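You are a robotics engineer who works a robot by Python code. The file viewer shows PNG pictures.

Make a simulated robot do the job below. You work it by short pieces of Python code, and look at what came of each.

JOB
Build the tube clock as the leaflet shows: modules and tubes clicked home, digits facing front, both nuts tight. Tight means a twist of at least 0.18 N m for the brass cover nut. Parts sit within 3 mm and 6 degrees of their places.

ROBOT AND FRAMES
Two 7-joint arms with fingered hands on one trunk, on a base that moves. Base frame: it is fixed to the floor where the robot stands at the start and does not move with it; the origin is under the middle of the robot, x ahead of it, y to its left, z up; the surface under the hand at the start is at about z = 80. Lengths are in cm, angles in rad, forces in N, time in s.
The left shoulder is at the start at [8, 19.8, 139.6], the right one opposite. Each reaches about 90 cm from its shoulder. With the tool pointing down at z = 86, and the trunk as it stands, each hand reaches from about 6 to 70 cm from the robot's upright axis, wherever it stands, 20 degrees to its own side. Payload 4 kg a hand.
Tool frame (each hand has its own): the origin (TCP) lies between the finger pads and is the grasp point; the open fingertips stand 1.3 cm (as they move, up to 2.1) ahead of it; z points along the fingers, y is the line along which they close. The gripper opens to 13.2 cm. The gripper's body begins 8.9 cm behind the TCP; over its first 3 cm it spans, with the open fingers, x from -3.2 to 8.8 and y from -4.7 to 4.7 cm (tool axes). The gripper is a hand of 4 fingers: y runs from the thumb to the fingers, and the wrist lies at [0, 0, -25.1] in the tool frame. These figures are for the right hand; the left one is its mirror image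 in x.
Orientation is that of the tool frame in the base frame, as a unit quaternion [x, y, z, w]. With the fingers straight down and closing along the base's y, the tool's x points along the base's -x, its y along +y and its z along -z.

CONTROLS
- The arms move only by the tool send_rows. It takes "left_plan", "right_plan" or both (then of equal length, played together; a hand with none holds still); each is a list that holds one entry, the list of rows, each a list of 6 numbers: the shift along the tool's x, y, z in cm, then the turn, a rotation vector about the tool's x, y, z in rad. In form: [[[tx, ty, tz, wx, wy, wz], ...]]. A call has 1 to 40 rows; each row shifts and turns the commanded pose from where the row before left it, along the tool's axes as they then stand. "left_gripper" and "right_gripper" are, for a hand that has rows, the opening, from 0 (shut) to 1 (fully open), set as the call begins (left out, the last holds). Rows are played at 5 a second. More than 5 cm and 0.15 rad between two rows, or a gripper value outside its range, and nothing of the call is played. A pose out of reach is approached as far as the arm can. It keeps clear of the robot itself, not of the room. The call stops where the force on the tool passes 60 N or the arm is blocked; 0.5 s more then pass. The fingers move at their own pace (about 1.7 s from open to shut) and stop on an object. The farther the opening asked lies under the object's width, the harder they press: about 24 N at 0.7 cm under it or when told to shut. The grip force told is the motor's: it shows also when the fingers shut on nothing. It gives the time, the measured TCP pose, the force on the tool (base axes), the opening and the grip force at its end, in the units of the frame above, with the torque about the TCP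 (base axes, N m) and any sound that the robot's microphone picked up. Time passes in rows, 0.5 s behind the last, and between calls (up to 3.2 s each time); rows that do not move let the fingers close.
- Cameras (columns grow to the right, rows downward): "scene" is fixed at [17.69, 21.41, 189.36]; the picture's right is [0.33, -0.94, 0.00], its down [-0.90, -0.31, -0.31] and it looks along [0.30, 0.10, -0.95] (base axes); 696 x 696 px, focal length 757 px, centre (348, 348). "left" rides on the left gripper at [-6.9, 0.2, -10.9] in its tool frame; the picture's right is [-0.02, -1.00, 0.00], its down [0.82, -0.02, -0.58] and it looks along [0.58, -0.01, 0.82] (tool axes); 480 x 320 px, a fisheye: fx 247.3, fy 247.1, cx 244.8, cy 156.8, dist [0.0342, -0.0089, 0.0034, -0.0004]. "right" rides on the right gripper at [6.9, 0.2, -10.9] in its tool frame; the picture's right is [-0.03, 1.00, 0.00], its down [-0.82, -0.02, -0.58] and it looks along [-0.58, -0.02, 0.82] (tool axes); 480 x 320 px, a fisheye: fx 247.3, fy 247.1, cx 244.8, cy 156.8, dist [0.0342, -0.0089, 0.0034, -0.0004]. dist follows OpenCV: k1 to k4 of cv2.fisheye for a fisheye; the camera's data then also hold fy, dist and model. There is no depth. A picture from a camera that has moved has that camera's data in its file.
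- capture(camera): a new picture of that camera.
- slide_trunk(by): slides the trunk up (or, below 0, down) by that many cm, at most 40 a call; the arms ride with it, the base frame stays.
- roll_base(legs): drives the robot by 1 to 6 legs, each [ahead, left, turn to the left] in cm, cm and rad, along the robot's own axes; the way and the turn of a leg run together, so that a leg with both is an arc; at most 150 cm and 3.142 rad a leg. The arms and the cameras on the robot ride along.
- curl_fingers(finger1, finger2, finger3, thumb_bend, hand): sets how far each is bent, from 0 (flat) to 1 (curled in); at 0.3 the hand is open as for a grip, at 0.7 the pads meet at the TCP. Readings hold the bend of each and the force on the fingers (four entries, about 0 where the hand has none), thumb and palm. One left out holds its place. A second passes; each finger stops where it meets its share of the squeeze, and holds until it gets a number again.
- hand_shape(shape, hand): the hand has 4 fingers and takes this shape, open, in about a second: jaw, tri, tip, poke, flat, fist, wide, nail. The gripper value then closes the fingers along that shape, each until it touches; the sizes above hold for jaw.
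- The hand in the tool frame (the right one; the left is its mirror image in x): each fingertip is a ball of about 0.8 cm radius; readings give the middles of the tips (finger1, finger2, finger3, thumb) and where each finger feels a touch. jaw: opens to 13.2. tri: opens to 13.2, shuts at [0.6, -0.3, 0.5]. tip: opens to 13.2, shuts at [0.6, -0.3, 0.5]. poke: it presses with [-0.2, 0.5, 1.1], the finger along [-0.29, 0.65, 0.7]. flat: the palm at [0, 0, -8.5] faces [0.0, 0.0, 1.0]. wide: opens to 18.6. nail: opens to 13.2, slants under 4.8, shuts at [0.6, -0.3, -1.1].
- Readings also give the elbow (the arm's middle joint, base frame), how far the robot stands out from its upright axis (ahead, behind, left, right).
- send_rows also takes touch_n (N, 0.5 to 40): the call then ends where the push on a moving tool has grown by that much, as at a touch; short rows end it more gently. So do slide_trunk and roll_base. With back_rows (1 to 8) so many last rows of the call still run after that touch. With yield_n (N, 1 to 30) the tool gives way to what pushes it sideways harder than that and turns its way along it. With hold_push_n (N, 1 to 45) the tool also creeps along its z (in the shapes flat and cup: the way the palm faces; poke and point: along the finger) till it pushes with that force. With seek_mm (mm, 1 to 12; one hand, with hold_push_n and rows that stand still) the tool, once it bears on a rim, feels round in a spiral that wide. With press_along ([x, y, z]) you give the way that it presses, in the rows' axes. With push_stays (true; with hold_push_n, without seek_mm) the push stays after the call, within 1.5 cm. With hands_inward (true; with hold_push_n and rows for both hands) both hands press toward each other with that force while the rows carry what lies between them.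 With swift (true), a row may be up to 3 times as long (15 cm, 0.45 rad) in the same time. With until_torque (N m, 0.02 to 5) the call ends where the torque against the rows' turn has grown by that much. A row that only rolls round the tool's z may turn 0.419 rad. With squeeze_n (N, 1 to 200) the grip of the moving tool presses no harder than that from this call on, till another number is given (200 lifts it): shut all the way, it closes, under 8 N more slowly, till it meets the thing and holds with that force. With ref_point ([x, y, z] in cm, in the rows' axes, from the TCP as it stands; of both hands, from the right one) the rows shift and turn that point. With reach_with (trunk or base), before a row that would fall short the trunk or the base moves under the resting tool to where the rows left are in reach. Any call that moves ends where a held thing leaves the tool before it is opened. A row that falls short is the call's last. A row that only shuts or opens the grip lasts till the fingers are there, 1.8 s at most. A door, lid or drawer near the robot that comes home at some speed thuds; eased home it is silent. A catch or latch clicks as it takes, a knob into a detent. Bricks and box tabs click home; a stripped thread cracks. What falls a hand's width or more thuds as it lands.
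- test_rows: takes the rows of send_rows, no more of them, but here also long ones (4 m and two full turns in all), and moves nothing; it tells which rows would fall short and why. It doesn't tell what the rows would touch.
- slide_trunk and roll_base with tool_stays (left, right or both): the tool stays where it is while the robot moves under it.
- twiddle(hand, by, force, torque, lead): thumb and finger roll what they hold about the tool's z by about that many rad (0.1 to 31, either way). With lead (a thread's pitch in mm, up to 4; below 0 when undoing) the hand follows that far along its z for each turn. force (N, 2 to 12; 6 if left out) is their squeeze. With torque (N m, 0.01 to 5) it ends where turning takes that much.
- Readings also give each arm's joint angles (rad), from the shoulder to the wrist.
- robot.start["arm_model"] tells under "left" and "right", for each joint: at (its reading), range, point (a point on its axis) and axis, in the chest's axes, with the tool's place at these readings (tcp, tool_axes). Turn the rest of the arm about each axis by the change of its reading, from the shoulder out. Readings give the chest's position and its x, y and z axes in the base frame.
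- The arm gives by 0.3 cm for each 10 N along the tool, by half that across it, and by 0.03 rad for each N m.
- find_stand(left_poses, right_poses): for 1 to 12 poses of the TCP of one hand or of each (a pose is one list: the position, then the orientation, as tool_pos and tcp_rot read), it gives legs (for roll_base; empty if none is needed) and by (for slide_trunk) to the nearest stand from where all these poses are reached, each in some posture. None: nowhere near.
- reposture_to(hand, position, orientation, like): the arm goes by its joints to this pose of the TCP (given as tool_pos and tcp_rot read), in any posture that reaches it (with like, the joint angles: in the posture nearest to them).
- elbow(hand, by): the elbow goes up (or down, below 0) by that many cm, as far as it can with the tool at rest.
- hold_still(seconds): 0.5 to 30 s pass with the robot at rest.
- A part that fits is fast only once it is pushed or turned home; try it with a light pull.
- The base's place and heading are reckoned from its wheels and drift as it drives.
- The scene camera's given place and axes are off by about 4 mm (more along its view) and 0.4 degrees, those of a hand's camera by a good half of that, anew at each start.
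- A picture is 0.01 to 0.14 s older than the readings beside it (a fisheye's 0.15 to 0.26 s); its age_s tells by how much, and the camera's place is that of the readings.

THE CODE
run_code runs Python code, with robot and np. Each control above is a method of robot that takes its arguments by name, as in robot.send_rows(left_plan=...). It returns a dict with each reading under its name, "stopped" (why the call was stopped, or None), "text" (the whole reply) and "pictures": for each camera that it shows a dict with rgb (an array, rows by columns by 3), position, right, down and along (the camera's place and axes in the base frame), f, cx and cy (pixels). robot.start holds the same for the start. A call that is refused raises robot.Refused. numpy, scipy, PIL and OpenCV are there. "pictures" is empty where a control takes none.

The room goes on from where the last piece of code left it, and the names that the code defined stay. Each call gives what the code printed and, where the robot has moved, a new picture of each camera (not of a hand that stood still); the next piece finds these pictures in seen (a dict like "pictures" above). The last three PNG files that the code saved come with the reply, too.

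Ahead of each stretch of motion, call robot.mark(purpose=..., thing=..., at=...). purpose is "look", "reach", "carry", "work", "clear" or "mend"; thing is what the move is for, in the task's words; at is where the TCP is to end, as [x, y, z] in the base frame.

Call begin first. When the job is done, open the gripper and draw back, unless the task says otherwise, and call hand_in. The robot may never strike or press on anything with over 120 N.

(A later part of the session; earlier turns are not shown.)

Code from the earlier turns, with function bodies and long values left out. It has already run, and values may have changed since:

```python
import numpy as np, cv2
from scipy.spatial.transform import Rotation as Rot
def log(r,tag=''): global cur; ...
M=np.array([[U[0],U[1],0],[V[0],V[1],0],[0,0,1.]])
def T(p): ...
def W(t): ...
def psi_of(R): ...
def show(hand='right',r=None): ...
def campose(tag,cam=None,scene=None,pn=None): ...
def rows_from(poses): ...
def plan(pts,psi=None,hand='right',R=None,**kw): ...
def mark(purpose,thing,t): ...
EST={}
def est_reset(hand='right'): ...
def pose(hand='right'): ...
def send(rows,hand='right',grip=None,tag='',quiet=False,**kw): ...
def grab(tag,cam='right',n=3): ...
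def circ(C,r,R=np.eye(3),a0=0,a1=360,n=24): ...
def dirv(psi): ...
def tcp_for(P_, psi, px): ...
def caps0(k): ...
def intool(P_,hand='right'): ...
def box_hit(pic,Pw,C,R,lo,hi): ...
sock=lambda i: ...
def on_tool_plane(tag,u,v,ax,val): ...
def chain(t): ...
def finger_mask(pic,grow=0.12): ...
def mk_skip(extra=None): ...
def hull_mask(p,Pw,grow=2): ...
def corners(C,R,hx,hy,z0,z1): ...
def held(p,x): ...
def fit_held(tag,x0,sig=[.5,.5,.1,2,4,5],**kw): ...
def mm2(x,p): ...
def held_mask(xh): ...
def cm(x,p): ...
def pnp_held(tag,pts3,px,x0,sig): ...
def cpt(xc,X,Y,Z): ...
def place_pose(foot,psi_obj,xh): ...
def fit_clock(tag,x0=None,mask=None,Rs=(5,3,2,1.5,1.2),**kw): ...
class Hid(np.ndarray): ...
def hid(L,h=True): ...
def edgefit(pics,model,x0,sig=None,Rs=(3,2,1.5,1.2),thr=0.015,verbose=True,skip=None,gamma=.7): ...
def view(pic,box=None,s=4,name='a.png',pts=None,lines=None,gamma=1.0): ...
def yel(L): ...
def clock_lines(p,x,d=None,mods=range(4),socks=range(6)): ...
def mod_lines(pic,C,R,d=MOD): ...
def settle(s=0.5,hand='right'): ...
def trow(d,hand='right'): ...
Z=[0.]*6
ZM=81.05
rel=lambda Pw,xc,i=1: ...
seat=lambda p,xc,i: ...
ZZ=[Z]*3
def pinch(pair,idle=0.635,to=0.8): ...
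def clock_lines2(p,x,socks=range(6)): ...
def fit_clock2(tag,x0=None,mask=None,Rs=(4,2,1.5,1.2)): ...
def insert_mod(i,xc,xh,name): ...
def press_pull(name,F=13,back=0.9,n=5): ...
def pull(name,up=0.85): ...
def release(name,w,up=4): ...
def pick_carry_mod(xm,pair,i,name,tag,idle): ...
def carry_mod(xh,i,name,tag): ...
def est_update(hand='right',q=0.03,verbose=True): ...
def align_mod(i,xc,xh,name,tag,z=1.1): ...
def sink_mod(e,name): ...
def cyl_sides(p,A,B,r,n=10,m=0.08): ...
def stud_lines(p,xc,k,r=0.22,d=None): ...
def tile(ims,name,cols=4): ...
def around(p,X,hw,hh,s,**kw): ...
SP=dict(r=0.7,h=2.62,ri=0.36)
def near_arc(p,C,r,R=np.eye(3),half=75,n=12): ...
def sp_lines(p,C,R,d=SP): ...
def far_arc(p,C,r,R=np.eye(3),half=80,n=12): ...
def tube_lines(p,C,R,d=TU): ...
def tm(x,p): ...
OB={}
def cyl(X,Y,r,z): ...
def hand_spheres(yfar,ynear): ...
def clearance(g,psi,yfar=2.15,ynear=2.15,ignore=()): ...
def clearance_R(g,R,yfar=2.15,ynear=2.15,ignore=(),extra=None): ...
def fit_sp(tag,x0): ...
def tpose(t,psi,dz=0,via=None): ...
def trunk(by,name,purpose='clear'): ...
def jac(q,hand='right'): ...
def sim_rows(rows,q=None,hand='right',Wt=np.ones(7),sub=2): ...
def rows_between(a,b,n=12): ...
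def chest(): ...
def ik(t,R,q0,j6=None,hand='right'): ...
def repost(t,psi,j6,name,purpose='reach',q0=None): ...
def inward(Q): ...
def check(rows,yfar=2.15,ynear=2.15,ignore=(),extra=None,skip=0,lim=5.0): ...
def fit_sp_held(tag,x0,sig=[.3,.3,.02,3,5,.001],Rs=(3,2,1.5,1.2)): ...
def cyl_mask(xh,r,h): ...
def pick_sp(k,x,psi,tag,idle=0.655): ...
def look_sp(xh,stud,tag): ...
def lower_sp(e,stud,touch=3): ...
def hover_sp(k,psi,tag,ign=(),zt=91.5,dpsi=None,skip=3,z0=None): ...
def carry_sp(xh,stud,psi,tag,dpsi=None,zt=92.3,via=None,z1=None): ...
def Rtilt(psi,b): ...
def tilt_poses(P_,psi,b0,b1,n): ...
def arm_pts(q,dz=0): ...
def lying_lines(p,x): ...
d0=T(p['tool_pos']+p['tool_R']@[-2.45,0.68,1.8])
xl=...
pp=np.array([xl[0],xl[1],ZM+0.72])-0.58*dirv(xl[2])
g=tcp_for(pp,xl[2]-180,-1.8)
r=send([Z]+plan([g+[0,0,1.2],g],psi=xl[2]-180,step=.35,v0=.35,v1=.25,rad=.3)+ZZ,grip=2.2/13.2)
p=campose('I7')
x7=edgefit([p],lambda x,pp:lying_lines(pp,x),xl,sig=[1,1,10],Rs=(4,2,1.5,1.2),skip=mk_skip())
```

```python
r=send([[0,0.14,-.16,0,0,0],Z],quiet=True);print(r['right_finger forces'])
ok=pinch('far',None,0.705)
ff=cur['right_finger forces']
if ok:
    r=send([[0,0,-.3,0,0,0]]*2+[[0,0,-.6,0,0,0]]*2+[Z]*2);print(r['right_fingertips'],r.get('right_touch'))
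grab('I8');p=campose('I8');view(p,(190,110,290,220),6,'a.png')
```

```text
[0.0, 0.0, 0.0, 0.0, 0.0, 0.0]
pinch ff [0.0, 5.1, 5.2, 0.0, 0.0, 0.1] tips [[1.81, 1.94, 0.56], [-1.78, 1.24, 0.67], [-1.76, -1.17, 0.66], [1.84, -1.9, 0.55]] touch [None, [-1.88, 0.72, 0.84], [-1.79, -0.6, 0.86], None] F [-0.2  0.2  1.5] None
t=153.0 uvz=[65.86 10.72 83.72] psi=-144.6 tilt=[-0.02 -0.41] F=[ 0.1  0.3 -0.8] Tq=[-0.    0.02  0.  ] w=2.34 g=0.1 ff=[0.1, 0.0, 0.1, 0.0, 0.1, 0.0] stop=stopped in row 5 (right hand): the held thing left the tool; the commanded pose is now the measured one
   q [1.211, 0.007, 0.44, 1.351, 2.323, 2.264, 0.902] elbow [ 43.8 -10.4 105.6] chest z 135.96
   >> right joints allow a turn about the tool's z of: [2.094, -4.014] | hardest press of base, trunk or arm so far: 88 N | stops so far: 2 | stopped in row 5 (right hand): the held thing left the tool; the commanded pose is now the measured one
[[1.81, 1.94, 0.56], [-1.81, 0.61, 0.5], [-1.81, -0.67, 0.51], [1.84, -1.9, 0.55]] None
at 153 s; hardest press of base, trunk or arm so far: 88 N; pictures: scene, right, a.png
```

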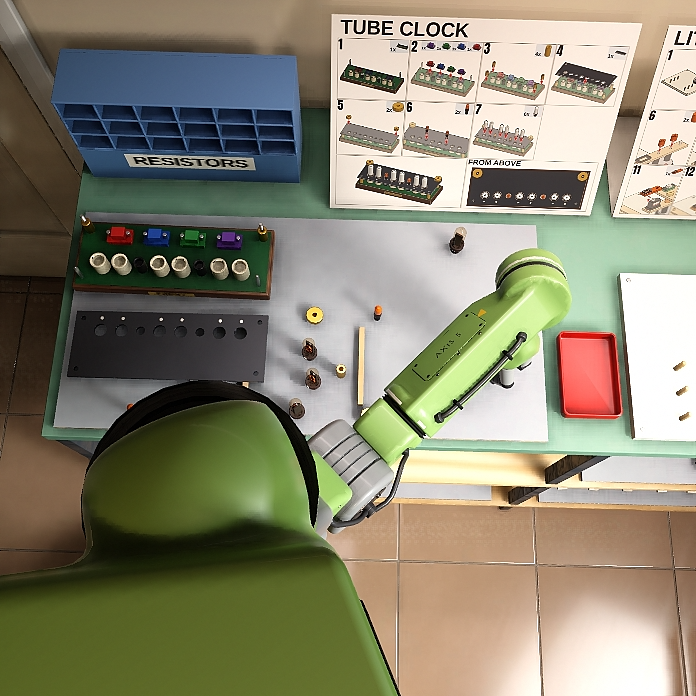

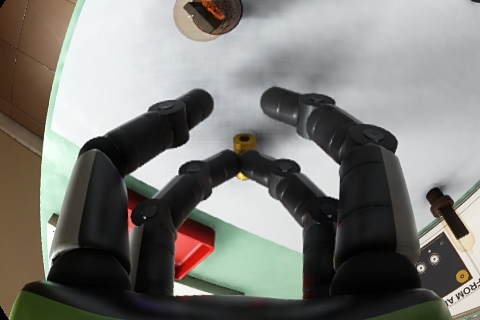

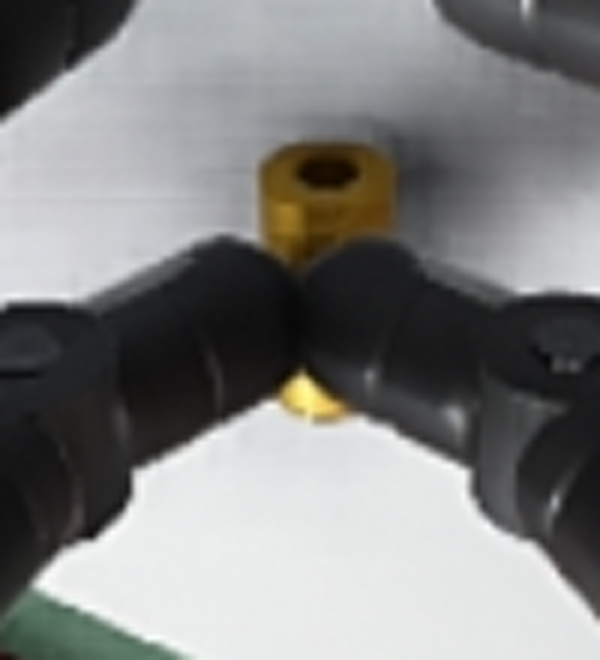

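```python
mark('mend','brass spacer',T(pose()[0])+[0,0,1])
r=send([[0,0,-.5,0,0,0]]*2,quiet=True)
r=log(robot.hand_shape(shape='nail',hand='right'));print(r['right_fingertips'])
r=send([Z]*2,grip=2.5/13.2);print(r['right_fingertips'],r['right_bend'])
r=settle();print(r['right_fingertips'],r['right_bend'])
grab('I9');p=campose('I9');xl=edgefit([p],lambda x,pp:lying_lines(pp,x),x7,sig=[1,1,10],Rs=(4,2,1.5,1.2));print(intool([xl[0],xl[1],ZM+.69]).round(2))
view(p,(140,60,340,240),5,'a.png',lines=lying_lines(p,xl),gamma=.7)
```

```text
[[1.82, 7.18, 0.59], [-1.72, 7.29, 0.58], [-1.77, -7.18, 0.66], [1.81, -7.2, 0.55]]
t=157.6 uvz=[65.96 10.8  84.86] psi=-144.6 tilt=[-0.02 -0.41] F=[-0.2  0.4  0.4] Tq=[-0.01 -0.01  0.01] w=2.35 g=0.2 ff=[0.0, 0.0, 0.0, 0.0, 0.1, 0.0] stop=None
   q [1.213, -0.002, 0.469, 1.36, 2.292, 2.311, 0.869] elbow [ 44.1 -10.4 105.5] chest z 135.96
   >> right joints allow a turn about the tool's z of: [2.094, -4.014] | hardest press of base, trunk or arm so far: 88 N | stops so far: 2
   meas-cmd [0.05 0.04 0.07] [-0.04  0.03 -0.  ]
[[1.8, 1.93, -1.12], [-1.78, 2.04, -1.07], [-1.79, -1.87, -1.1], [1.77, -2.16, -1.09]] [0.68, 0.68, 0.68, 0.52]
t=158.1 uvz=[65.96 10.8  84.86] psi=-144.6 tilt=[-0.02 -0.41] F=[ 0.2 -0.2  0.6] Tq=[-0.01 -0.04  0.03] w=2.36 g=0.1 ff=[0.0, 0.0, 0.0, 0.0, 0.1, 0.1] stop=None
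   q [1.213, -0.002, 0.469, 1.36, 2.292, 2.311, 0.869] elbow [ 44.1 -10.4 105.5] chest z 135.96
   >> hardest press of base, trunk or arm so far: 88 N | stops so far: 2
   meas-cmd [0.05 0.04 0.07] [-0.04  0.03 -0.  ]
   meanF [-0.4  0.2  0. ]
[[1.8, 1.93, -1.12], [-1.78, 2.04, -1.07], [-1.74, -1.95, -1.08], [1.77, -2.16, -1.09]] [0.68, 0.68, 0.68, 0.52]
fit [67.62 12.34 35.33] n 50 / 50 med 0.25
[-2.33  0.32  3.04]
at 158 s; hardest press of base, trunk or arm so far: 88 N; pictures: scene, right, a.png
```

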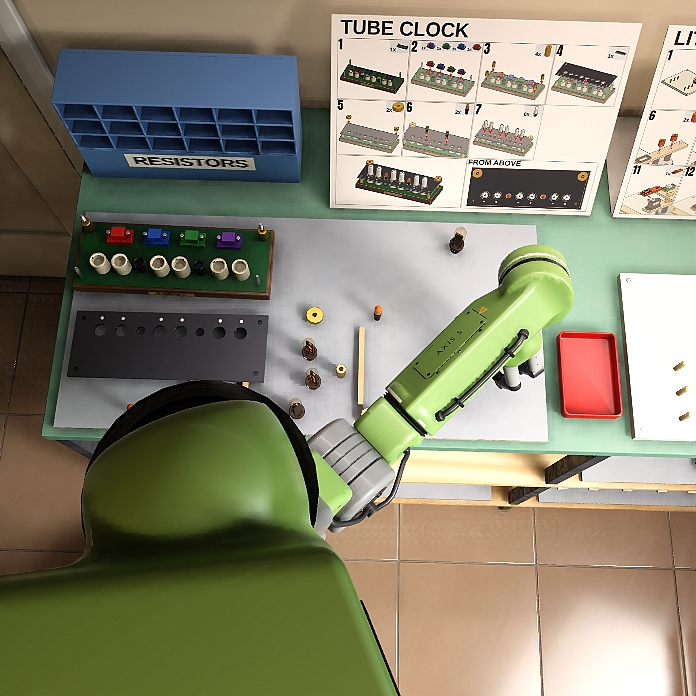

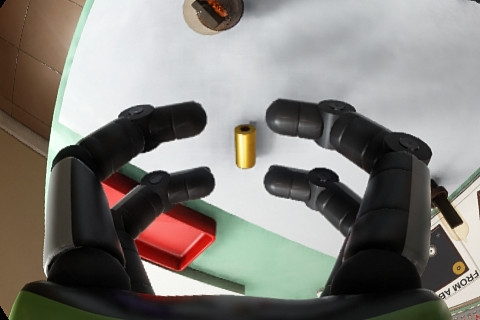

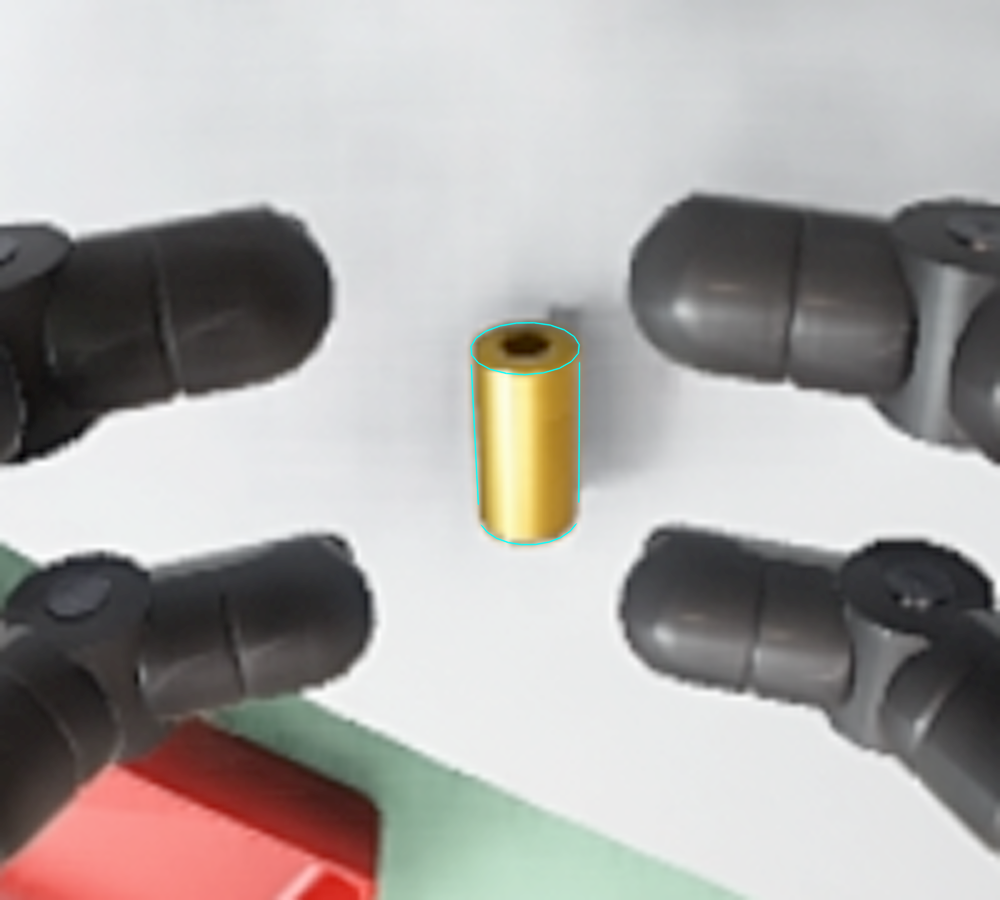

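```python
pp=np.array([xl[0],xl[1],0])-0.55*dirv(xl[2])+1.8*dirv(xl[2]-180);g=np.array([pp[0],pp[1],ZM+0.3])
mark('mend','brass spacer',g-[0,0,.4])
r=send(plan([g+[0,0,2],g],psi=xl[2]-180,step=.8,v1=.3,rad=1),touch_n=3,quiet=True);print(r['stopped'])
r=send([Z]*4,hold_push_n=3);print(r['right_fingertips'],r.get('right_touch'))
grab('I10');p=campose('I10');view(p,(160,90,320,230),5,'b.png',gamma=.7)
if max(r['right_finger forces'])>0.4:
    r=send([Z]*6,grip=0,squeeze_n=5,hold_push_n=3);print(r['right_fingertips'],r.get('right_touch'))
    grab('I11');p=campose('I11');view(p,(160,90,320,230),5,'a.png',gamma=.7)
```

```text
None
t=161.2 uvz=[65.76 11.09 80.64] psi=-144.6 tilt=[-0.09  0.07] F=[1.2 0.5 1. ] Tq=[-0.01  0.03  0.02] w=2.36 g=0.0 ff=[0.0, 0.0, 0.0, 0.0, 0.0, 0.0] stop=None
   q [1.208, 0.042, 0.36, 1.316, 2.414, 2.124, 0.993] elbow [ 43.8 -10.5 105.1] chest z 135.96
   >> right joints allow a turn about the tool's z of: [1.92, -4.014] | hardest press of base, trunk or arm so far: 88 N | stops so far: 2
[[1.8, 1.93, -1.12], [-1.78, 2.04, -1.07], [-1.74, -1.95, -1.08], [1.77, -2.16, -1.09]] None
at 161 s; hardest press of base, trunk or arm so far: 88 N; pictures: scene, right, b.png
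```

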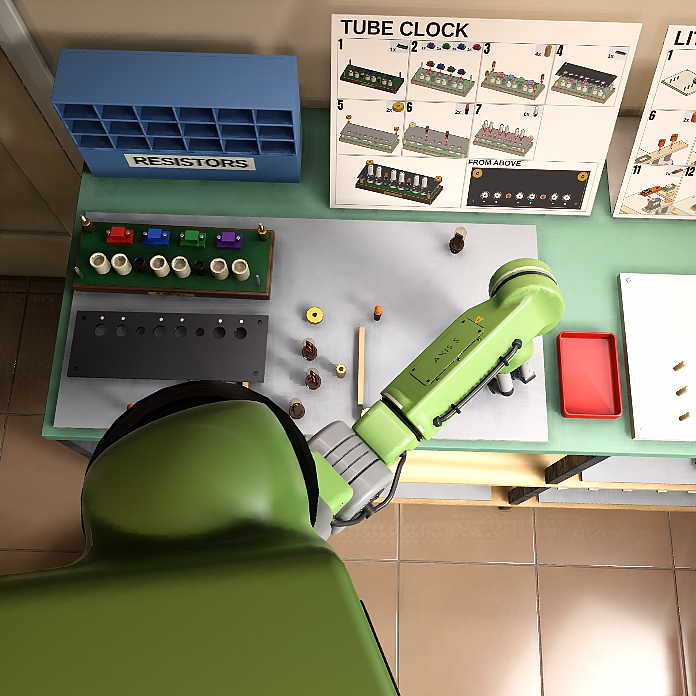

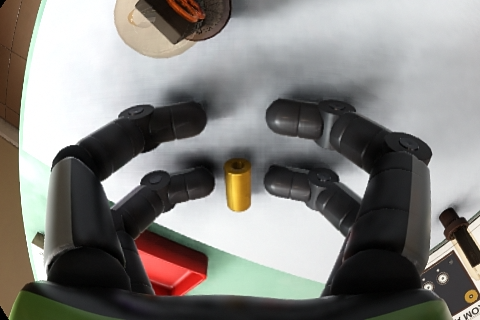

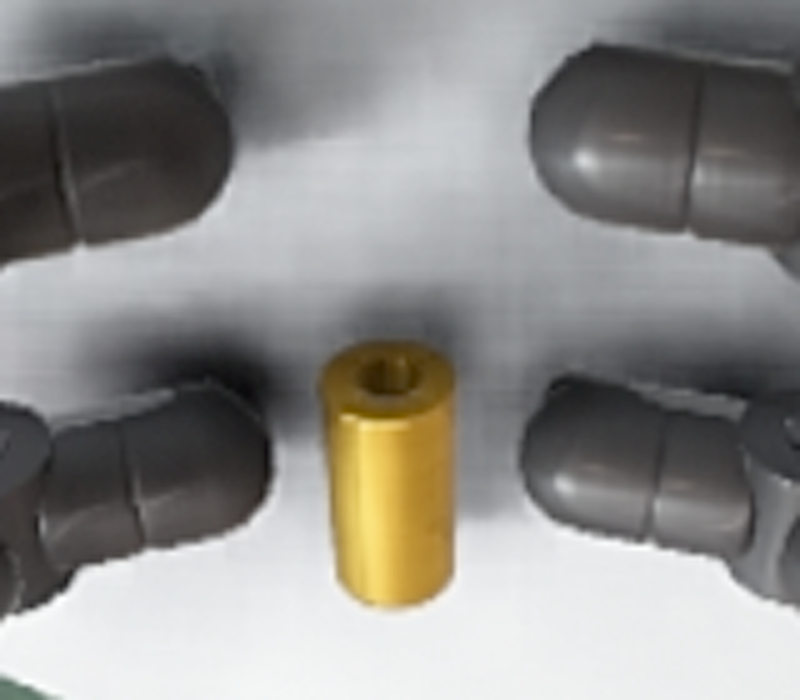

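```python
r=send([Z]*4,hold_push_n=3);print(r['right_fingertips'],r.get('right_touch'))
if max(r['right_finger forces'])>0.3:
    r=send([Z]*6,grip=0,squeeze_n=5,hold_push_n=3);print(r['right_fingertips'],r.get('right_touch'))
    grab('I11');p=campose('I11');view(p,(160,90,320,230),5,'a.png',gamma=.7)
```

```text
t=162.2 uvz=[65.84 11.11 80.51] psi=-144.5 tilt=[-0.03  0.16] F=[-0.8 -0.6  3.1] Tq=[ 0.01 -0.    0.01] w=2.4 g=0.1 ff=[1.0, 1.1, 0.7, 0.0, 0.4, 0.1] stop=None
   q [1.21, 0.044, 0.354, 1.312, 2.421, 2.114, 0.997] elbow [ 43.8 -10.5 105.1] chest z 135.96
   >> right joints allow a turn about the tool's z of: [1.92, -4.014] | hardest press of base, trunk or arm so far: 88 N | stops so far: 2
[[1.8, 1.93, -1.12], [-1.78, 2.04, -1.07], [-1.74, -1.95, -1.08], [1.77, -2.16, -1.09]] [[1.95, 1.56, -0.36], [-1.8, 1.67, -0.31], [-1.76, -1.68, -0.26], [1.85, -2.04, -0.32]]
t=163.9 uvz=[65.81 11.13 80.5 ] psi=-144.6 tilt=[-0.09  0.07] F=[ 1.7 -0.4  2.1] Tq=[ 0.03 -0.01  0.  ] w=0.35 g=5.2 ff=[0.0, 1.7, 2.0, 0.1, 0.0, 0.0] stop=None
   q [1.208, 0.044, 0.354, 1.312, 2.419, 2.115, 0.998] elbow [ 43.8 -10.5 105.1] chest z 135.96
   >> right joints allow a turn about the tool's z of: [1.92, -4.014] | hardest press of base, trunk or arm so far: 88 N | stops so far: 2
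[[1.81, 0.65, -1.09], [-1.83, 1.26, -1.07], [-1.81, -1.38, -1.09], [1.79, -0.84, -1.15]] [None, [-1.85, 0.93, -0.82], [-1.78, -0.99, -0.74], None]
at 164 s; hardest press of base, trunk or arm so far: 88 N; pictures: scene, right, a.png
```

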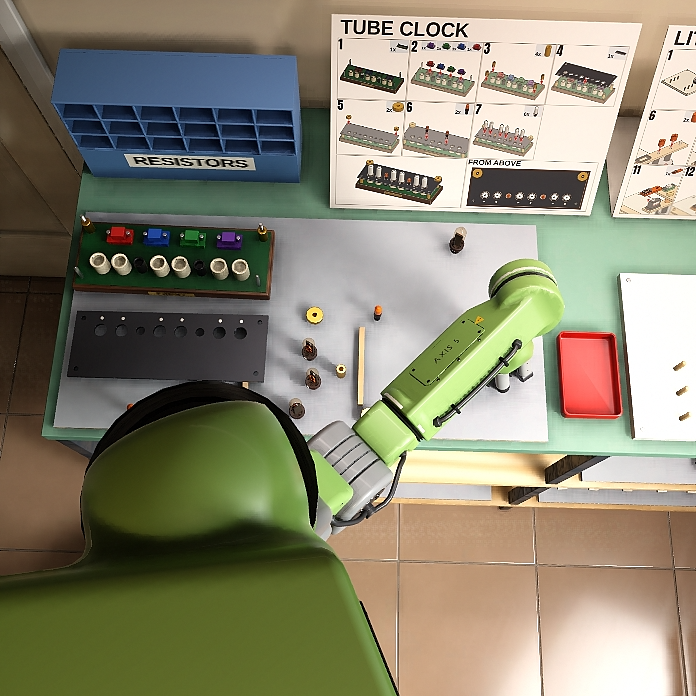

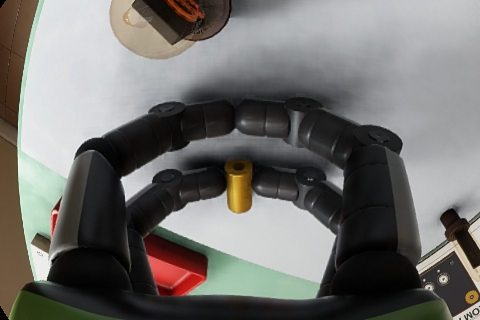

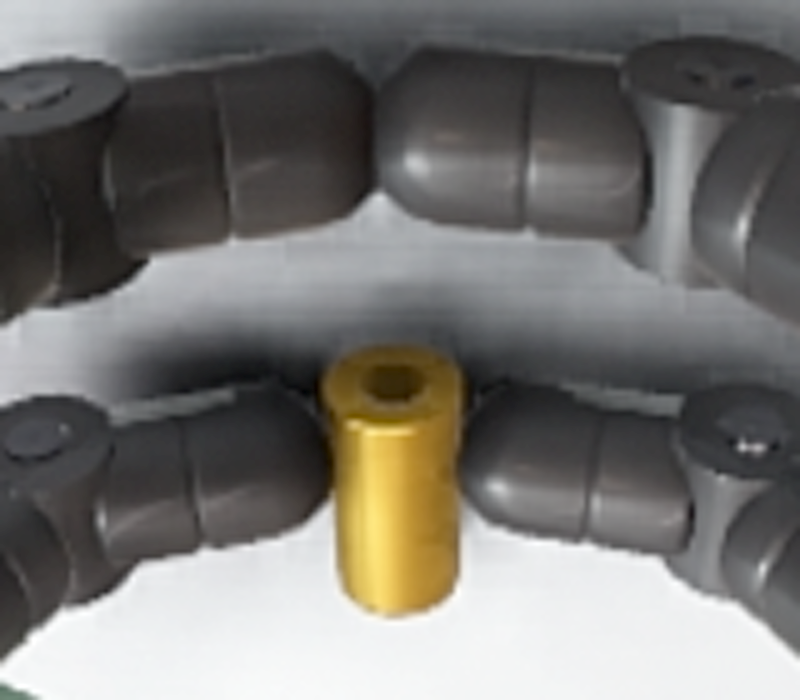

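```python
mark('mend','brass spacer',T(pose()[0])+[0,0,4])
r=send([[0,0,-.8,0,0,0]]*5+[Z]);est_reset();print(r['right_fingertips'],r.get('right_touch'))
grab('I12');p=campose('I12');view(p,(190,130,290,240),6,'a.png',gamma=.7)
```

```text
t=164.8 uvz=[65.89 11.15 81.18] psi=-144.5 tilt=[-0.12  0.23] F=[-0.2 -0.4 -0.1] Tq=[ 0.01 -0.03 -0.02] w=0.32 g=5.7 ff=[0.1, 3.7, 3.6, 0.0, 0.0, 0.0] stop=stopped in row 3 (right hand): the held thing left the tool; the commanded pose is now the measured one
   q [1.208, 0.038, 0.367, 1.321, 2.405, 2.14, 0.984] elbow [ 43.8 -10.5 104.8] chest z 135.96
   >> right joints allow a turn about the tool's z of: [1.92, -4.014] | hardest press of base, trunk or arm so far: 88 N | stops so far: 2 | stopped in row 3 (right hand): the held thing left the tool; the commanded pose is now the measured one
[[1.84, 0.56, -1.13], [-1.77, 1.16, -1.15], [-1.85, -1.33, -1.23], [1.79, -0.84, -1.15]] [None, [-1.83, 0.55, -1.29], [-1.77, -0.75, -1.09], None]
at 165 s; hardest press of base, trunk or arm so far: 88 N; pictures: scene, right, a.png
```

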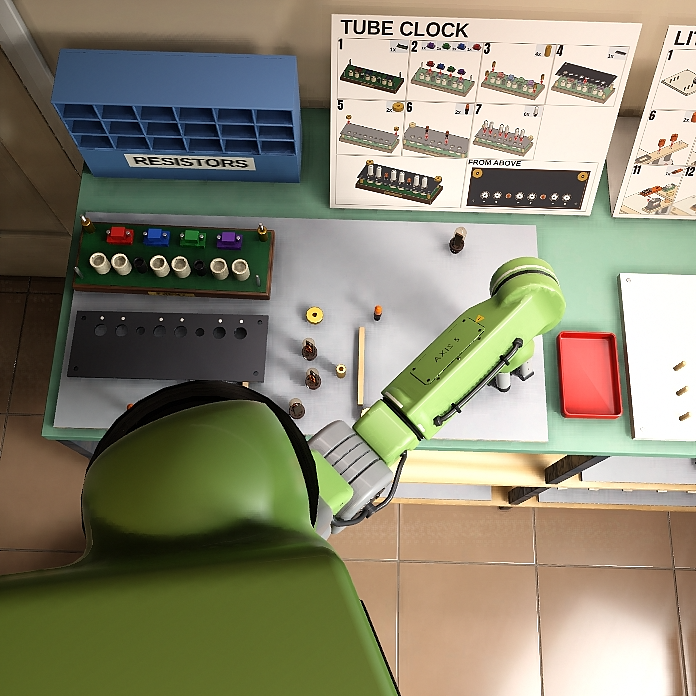

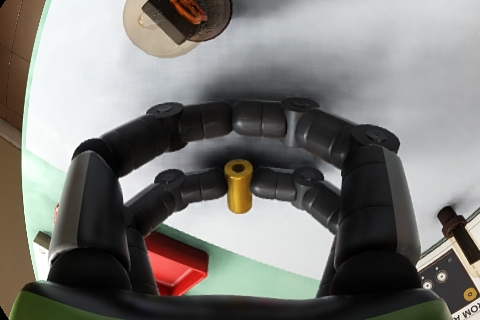

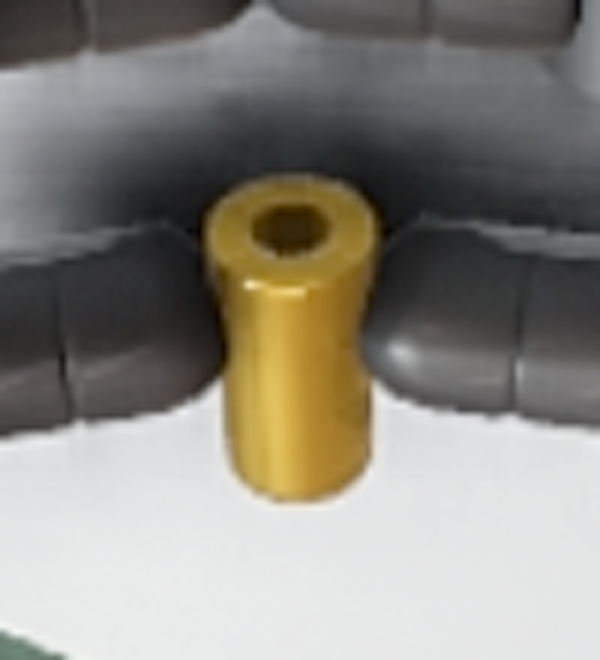

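```python
r=send([[0,0,-.8,0,0,0]]*4+[Z]*3);print(r['right_fingertips'],r.get('right_touch'))
grab('I13');p=campose('I13');view(p,(190,130,290,240),6,'a.png',gamma=.7)
```

```text
t=166.3 uvz=[65.88 11.2  84.14] psi=-144.5 tilt=[-0.12  0.23] F=[ 0.3  0.5 -0.2] Tq=[ 0.01 -0.   -0.01] w=0.32 g=5.0 ff=[0.0, 3.5, 3.6, 0.1, 0.0, 0.1] stop=None
   q [1.208, 0.012, 0.445, 1.353, 2.32, 2.278, 0.897] elbow [ 44.  -10.1 105.7] chest z 135.96
   >> right joints allow a turn about the tool's z of: [2.094, -4.014] | hardest press of base, trunk or arm so far: 88 N | stops so far: 2
   meas-cmd [-0.02  0.06 -0.24] [0. 0. 0.]
[[1.84, 0.56, -1.13], [-1.77, 1.16, -1.15], [-1.85, -1.33, -1.23], [1.79, -0.84, -1.15]] [None, [-1.81, 0.66, -1.19], [-1.81, -0.72, -1.06], None]
at 166 s; hardest press of base, trunk or arm so far: 88 N; pictures: scene, right, a.png
```

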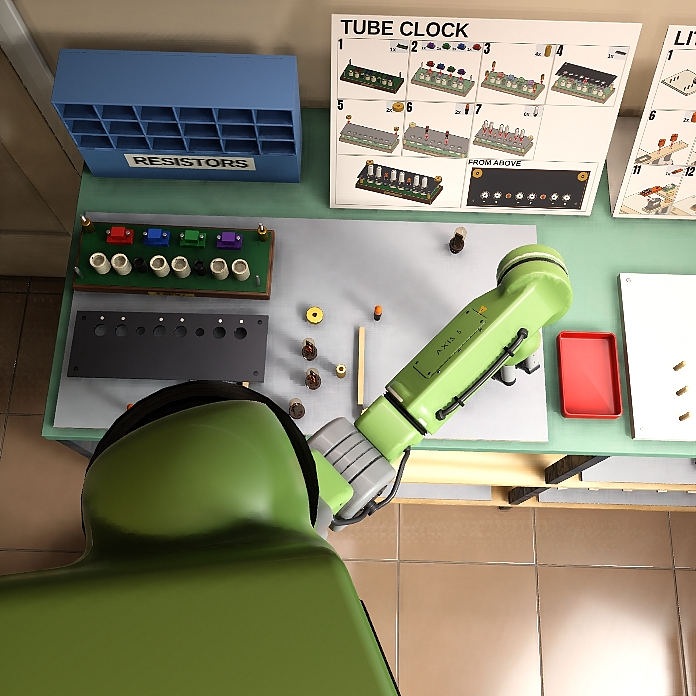

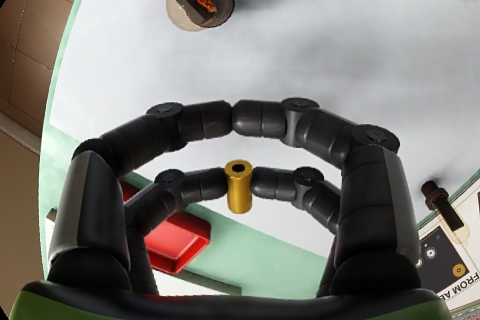

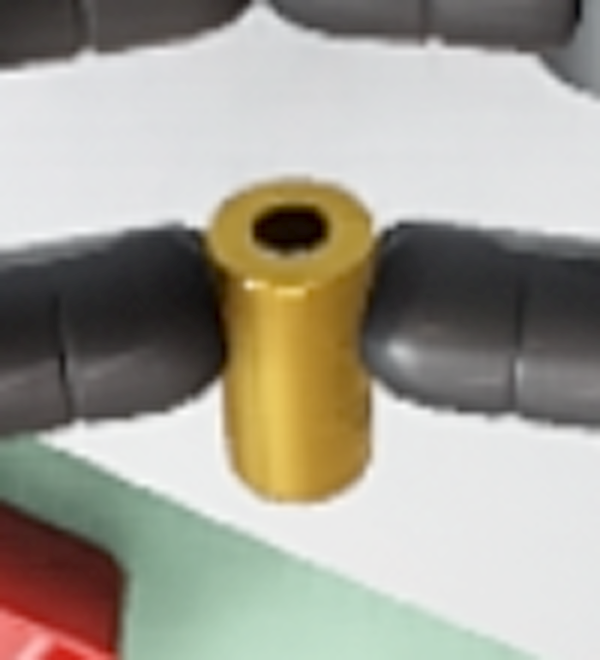

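```python
p=campose('I13',pn=np.zeros(6))
def lying_held(x,pp):
    R=pp['tool_R']@Rot.from_rotvec(np.radians([0,x[3],x[4]])).as_matrix();C=pp['tool_pos']+pp['tool_R']@np.array(x[:3]);d=R[:,0]
    A,B=C+d*SP['h']/2,C-d*SP['h']/2;Rr=np.stack([-R[:,2],R[:,1],d],1)
    return cyl_sides(pp,C-d*.1,B,SP['r'],8)+[circ(A,SP['r'],Rr,n=20),circ(B,SP['r'],Rr,-70,70,10)]
xl_h=edgefit([p],lying_held,[-2.3,0,-1.15,0,0],sig=[.5,.3,.03,10,5])
PIN=np.array([-1.8,-0.05,-1.15]);Lf=PIN[0]-(xl_h[0]-1.31);print('foot from pinch',Lf)
NAIL=np.array([[sx*1.8,sy*y,z,r_] for sx in(-1,1) for sy in(-1,1) for y,z,r_ in[(1.2,-1.1,.85),(2.3,-1.5,.9),(3.4,-1.9,1.05),(4.4,-3.2,1.15),(5.2,-4.7,1.3),(4.3,-7,1.3)]]+[[0,0,-13,4.8],[0,0,-17,5],[0,0,-21,5.5],[0,0,-25,6.5],[7,0,-11,2.2]])
def seq_poses(fn,n): return [fn(s) for s in np.linspace(0,1,n+1)]
def sm(x): x=np.clip(x,0,1);return x*x*(3-2*x)
p0,R0_=pose();Pn0=T(p0+R0_@PIN);Pn1=np.array([69.5,12.5,88.3]);psi0=psi_of(R0_)
def fn(s):
    R=Rtilt(psi0+(-36-psi0)*np.clip((s-.06)/.66,0,1),74*np.clip((s-.45)/.55,0,1));return W(Pn0+(Pn1-Pn0)*np.clip(s/.14,0,1))-R@PIN,R
ps=[(p0,R0_)]+seq_poses(fn,27)[1:];rows=rows_from(ps);print(np.abs(rows)[:,:3].max(),np.linalg.norm(np.array(rows)[:,3:],axis=1).max())
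def clear_spheres(Pw,rad,ignore=()):
    best=(round(float((Pw[:,2]-rad).min()-80.8),2),'mat')
    for k,cs in OB.items():
        if k in ignore:continue
        for u,v,r_,top in cs:
            d=np.hypot(np.maximum(np.hypot(Pw[:,0]-u,Pw[:,1]-v)-r_,0),np.maximum(Pw[:,2]-top,0))-rad
            if d.min()<best[0]:best=(round(float(d.min()),2),k)
    return best
Q=sim_rows(rows,sub=1)
print([clear_spheres(T(pp)+NAIL[:,:3]@(M@RR).T,NAIL[:,3]) for pp,RR in ps[::3]])
for dz in(0,-5.5):
    a=arm_pts(Q[-1],dz);Pw=np.array([a[3]+f*(a[5]-a[3]) for f in np.linspace(0,1,8)]);print(dz,a[3].round(0),a[5].round(0),clear_spheres(Pw,np.full(8,6.0)),clear_spheres(T(ps[-1][0])+[0,0,dz]+NAIL[6:,:3]@(M@ps[-1][1]).T,NAIL[6:,3]))
print(Q[::3].round(2),inward(Q).max());print(robot.test_rows(right_plan=[rows])['text'][:300])
```

```text
fit [-2.15 -0.01 -1.14  2.01  0.62] n 45 / 46 med 0.18
foot from pinch 1.6638854950355515
0.7623311015538596 0.1372786272171074
[(2.97, 't2'), (4.42, 't2'), (3.86, 't2'), (3.25, 't2'), (3.4, 't2'), (4.49, 't2'), (3.94, 't2'), (3.35, 't2'), (2.89, 't2'), (2.52, 't2')]
0 [ 42.  -1. 109.] [51. 26. 97.] (7.31, 't1') (2.52, 't2')
-5.5 [ 42.  -1. 104.] [51. 26. 91.] (2.37, 'la1') (1.14, 'mat')
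[[ 1.21  0.01  0.44  1.35  2.32  2.28  0.9 ]
 [ 1.23  0.04  0.51  1.3   2.26  2.35  0.67]
 [ 1.25  0.03  0.56  1.26  2.26  2.36  0.33]
 [ 1.27  0.02  0.6   1.22  2.28  2.33  0.02]
 [ 1.27  0.02  0.63  1.17  2.3   2.31 -0.29]
 [ 1.15  0.08  0.69  1.    2.03  2.34 -0.57]
 [ 1.02  0.04  0.71  0.96  1.84  2.23 -0.71]
 [ 0.89  0.01  0.68  0.94  1.64  2.12 -0.67]
 [ 0.8   0.1   0.58  0.8   1.4   2.14 -0.54]
 [ 0.74  0.27  0.42  0.59  1.16  2.2  -0.4 ]] 0.059629485974051655
every row is in reach
right fingertips at the last pose, as now bent (base frame): [[58.0, 6.9, 91.7], [57.7, 8.1, 88.3], [60.1, 7.4, 88.3], [59.2, 6.5, 91.7]]
at 166 s; hardest press of base, trunk or arm so far: 88 N; pictures: scene
```

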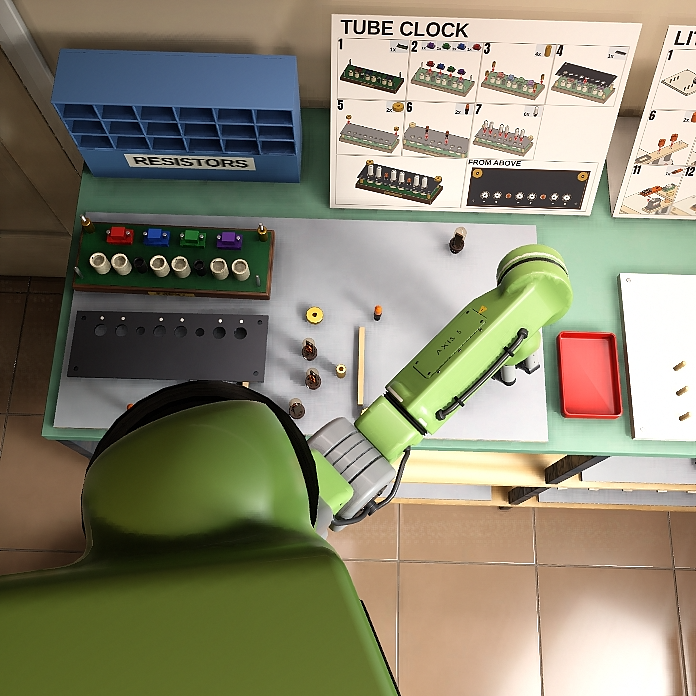

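```python
mark('mend','brass spacer',T(ps[-1][0]))
r=send(rows+[Z]*2);print(r['right_fingertips'],r.get('right_touch'))
grab('I14');p=campose('I14',pn=np.zeros(6));xl_h=edgefit([p],lying_held,xl_h,sig=[.5,.3,.03,10,5])
Pn=pose()[0]+pose()[1]@PIN;print(T(Pn))
view(p,(190,130,290,240),4,'a.png',gamma=.7,lines=lying_held(xl_h,p))
```

```text
t=172.4 uvz=[70.81 11.32 89.73] psi=-36.0 tilt=[ 44.6  -32.31] F=[ 0.3 -0.5  0.4] Tq=[-0.02  0.02  0.01] w=0.32 g=5.1 ff=[0.0, 3.6, 3.6, 0.0, 0.0, 0.0] stop=None
   q [0.742, 0.25, 0.431, 0.604, 1.154, 2.197, -0.408] elbow [ 41.9  -1.3 109.2] chest z 135.96
   >> right joints allow a turn about the tool's z of: [3.491, -2.793] | hardest press of base, trunk or arm so far: 88 N | stops so far: 2
   meas-cmd [ 0.05 -0.2   0.02] [0.03 0.   0.08]
[[1.84, 0.56, -1.13], [-1.77, 1.16, -1.15], [-1.85, -1.33, -1.23], [1.79, -0.84, -1.15]] [None, [-1.84, 0.64, -1.23], [-1.79, -0.76, -1.23], None]
fit [-2.17 -0.   -1.14  0.55  0.2 ] n 44 / 46 med 0.26
[69.51425821 12.4354325  88.30560008]
at 172 s; hardest press of base, trunk or arm so far: 88 N; pictures: scene, right, a.png
```

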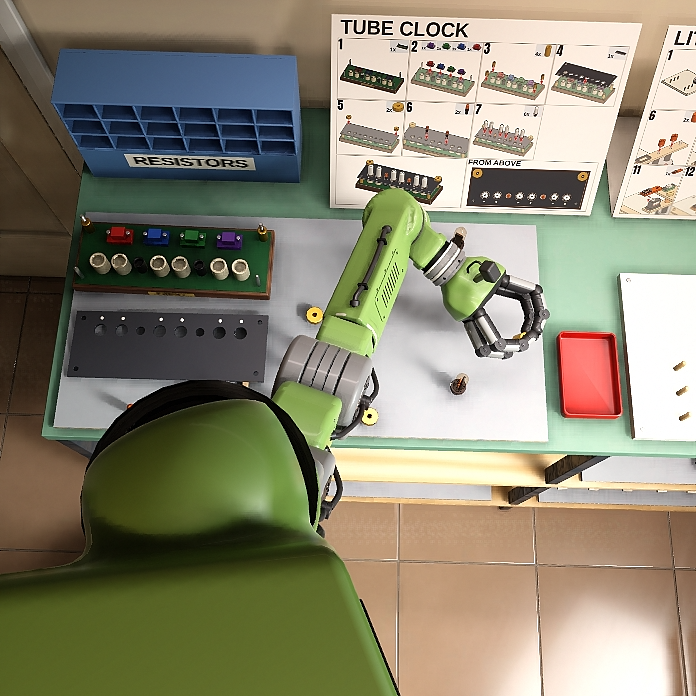

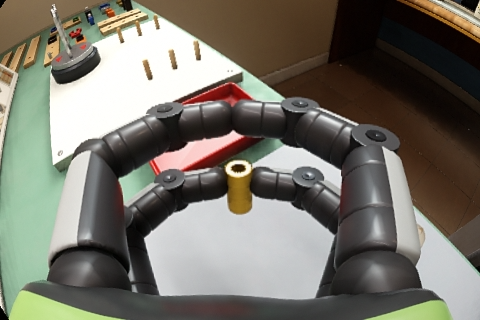

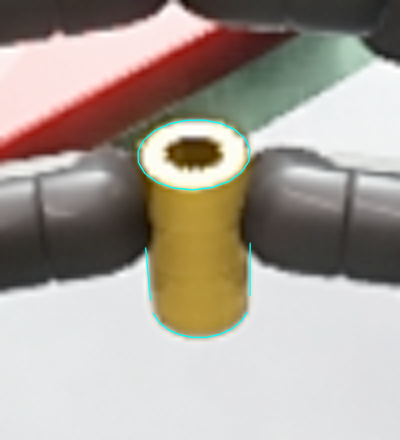

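```python
Pn=T(pose()[0]+pose()[1]@PIN)
mark('mend','brass spacer',T(pose()[0])-[0,0,5.6])
r=send(rows_from([pose()]+tilt_poses(Pn,-36,76.5,79,2)),quiet=True)
r=log(robot.slide_trunk(by=-5.2));show()
for h_ in('right','left'):EST[h_]['p'][2]-=5.2;est_update(h_,q=0.1,verbose=h_=='right')
print('pinch',T(pose()[0]+pose()[1]@PIN).round(2))
r=send([trow([0,0,-.1])]*9,touch_n=1.6);print('pinch',T(pose()[0]+pose()[1]@PIN).round(2),r['right_fingertips'],r.get('right_touch'))
grab('I15');p=campose('I15',pn=np.zeros(6));xl_h=edgefit([p],lying_held,xl_h,sig=[.5,.3,.03,10,5])
view(p,(190,130,290,240),4,'a.png',gamma=.7,lines=lying_held(xl_h,p))
```

```text
t=174.3 uvz=[70.61 11.51 84.8 ] psi=-36.9 tilt=[ 45.49 -33.04] F=[-0.4  0.5 -0.2] Tq=[ 0.01  0.01 -0.01] w=0.32 g=4.9 ff=[0.0, 3.5, 3.6, 0.0, 0.0, 0.0] stop=None
   q [0.726, 0.335, 0.342, 0.52, 1.073, 2.231, -0.358] elbow [ 42.2   0.3 104.1] chest z 130.81
   >> hardest press of base, trunk or arm so far: 88 N | stops so far: 2
   meas-cmd [-0.03 -0.02  0.14] [ 0.16 -0.02 -0.01]
pinch [69.46 12.43 83.17]
t=175.9 uvz=[70.45 11.54 84.32] psi=-36.9 tilt=[ 45.49 -33.04] F=[-0.1  0.   1.1] Tq=[ 0.01 -0.    0.04] w=0.32 g=4.9 ff=[0.1, 3.9, 3.7, 0.1, 0.0, 0.0] stop=stopped in row 5 (right hand): the force on the tool changed by as much as was asked; the commanded pose now lies on the row's line, as far along as the tool got
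   q [0.724, 0.354, 0.319, 0.508, 1.082, 2.225, -0.337] elbow [ 42.2   0.5 104.2] chest z 130.8
   >> right joints allow a turn about the tool's z of: [3.316, -2.793] | hardest press of base, trunk or arm so far: 88 N | stops so far: 2 | stopped in row 5 (right hand): the force on the tool changed by as much as was asked; the commanded pose now lies on the row's line, as far along as the tool got
pinch [69.29 12.45 82.77] [[1.84, 0.56, -1.13], [-1.79, 1.23, -1.17], [-1.85, -1.33, -1.23], [1.79, -0.84, -1.15]] [None, [-1.71, 0.62, -1.2], [-1.79, -0.78, -1.22], None]
fit [-2.17  0.02 -1.13  1.43  1.22] n 43 / 46 med 0.23
at 176 s; hardest press of base, trunk or arm so far: 88 N; pictures: scene, right, left, a.png
```

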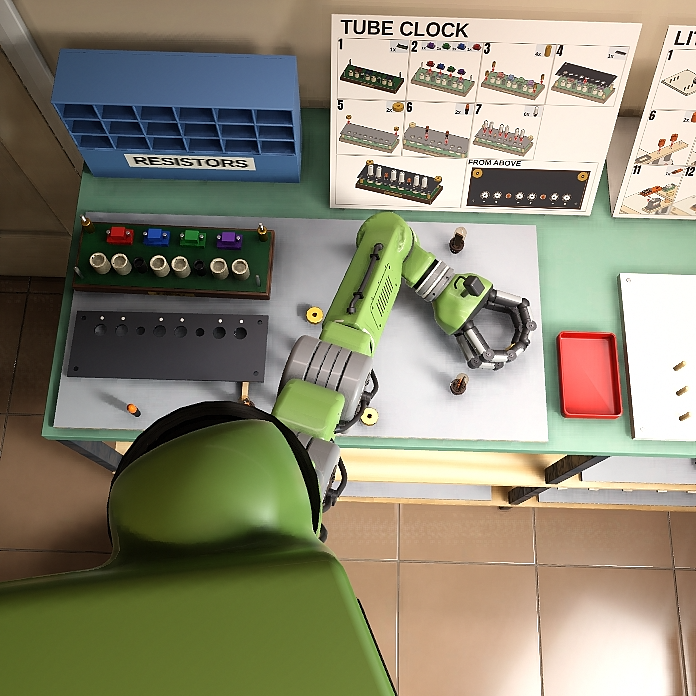

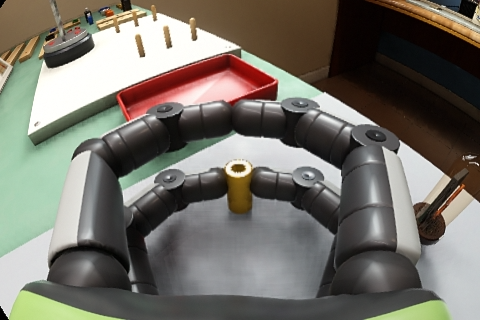

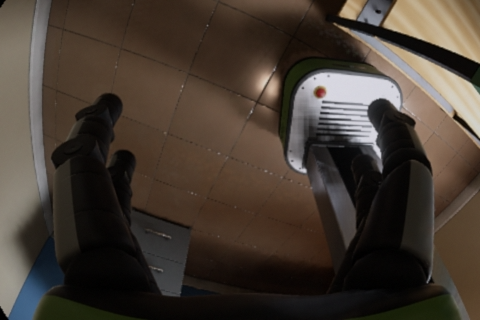

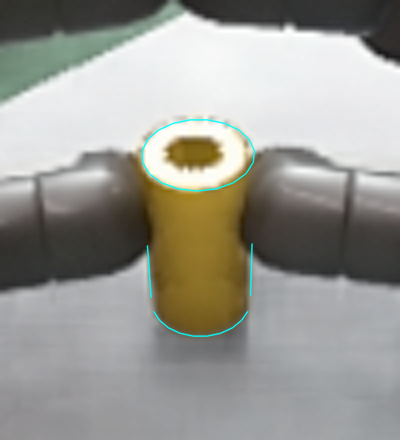

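```python
mark('mend','brass spacer',T(pose()[0]))
r=send([Z]*2,grip=3.2/13.2,squeeze_n=200);r=settle()
grab('I16');view(campose('I16'),(170,120,310,250),4,'a.png',gamma=.7)
for t in('I7','I10','I11'):
    p=campose(t,pn=np.zeros(6));z0={'I7':.75,'I10':-.9,'I11':-1.0}[t];x0={'I7':-2.4,'I10':-2.3,'I11':-2.3}[t]
    print(t,T(p['tool_pos']).round(2));edgefit([p],lying_held,[x0,0.05,z0,0,0],sig=[1,.5,1,.01,5],Rs=(4,2,1.5,1.2))
for t in('G1','H1','I1'):
    p=campose(t,pn=np.zeros(6));print(t,T(p['tool_pos']).round(2))
    edgefit([p],lambda x,pp:sp_lines(pp,*held(pp,list(x[:3])+[0,0,0])),[-1.8,0.05,4.7],sig=[1,1,1],Rs=(4,2,1.5,1.2))
```

```text
t=177.2 uvz=[70.46 11.55 84.31] psi=-37.2 tilt=[ 45.54 -32.99] F=[-0.1 -0.2 -0.3] Tq=[ 0.01 -0.   -0.01] w=3.06 g=0.0 ff=[0.1, 0.0, 0.1, 0.0, 0.0, 0.0] stop=None
   q [0.724, 0.356, 0.319, 0.506, 1.082, 2.224, -0.335] elbow [ 42.3   0.3 104.2] chest z 130.81
   >> right joints allow a turn about the tool's z of: [3.316, -2.793] | hardest press of base, trunk or arm so far: 88 N | stops so far: 2
   meas-cmd [ 0.01  0.01 -0.01] [ 0.03 -0.08  0.06]
t=177.8 uvz=[70.46 11.55 84.31] psi=-37.2 tilt=[ 45.54 -32.99] F=[0.2 0.2 0.3] Tq=[-0.01 -0.01  0.02] w=3.06 g=0.1 ff=[0.0, 0.0, 0.0, 0.0, 0.0, 0.0] stop=None
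   q [0.724, 0.356, 0.319, 0.506, 1.082, 2.224, -0.335] elbow [ 42.    0.2 104.2] chest z 130.81
   >> hardest press of base, trunk or arm so far: 88 N | stops so far: 2
   meas-cmd [ 0.01  0.   -0.01] [ 0.02 -0.05  0.03]
   meanF [-0.3  0.1  0.1]
I7 [65.8  10.78 82.32]
fit [-2.49  0.16  0.73 -0.   -1.08] n 46 / 46 med 0.16
I10 [65.76 11.09 80.64]
fit [-2.24 -0.07 -0.87 -0.    0.19] n 46 / 46 med 0.21
I11 [65.81 11.13 80.5 ]
fit [-2.19 -0.02 -1.02 -0.    0.7 ] n 45 / 46 med 0.17
G1 [66.93 23.79 85.71]
fit [-1.81 -0.03  4.63] n 55 / 56 med 0.24
H1 [58.9  24.47 85.81]
fit [-1.78 -0.02  4.73] n 55 / 56 med 0.16
I1 [65.4   9.33 85.82]
fit [-1.78  0.2   4.74] n 56 / 56 med 0.16
at 178 s; hardest press of base, trunk or arm so far: 88 N; pictures: scene, right, a.png
```

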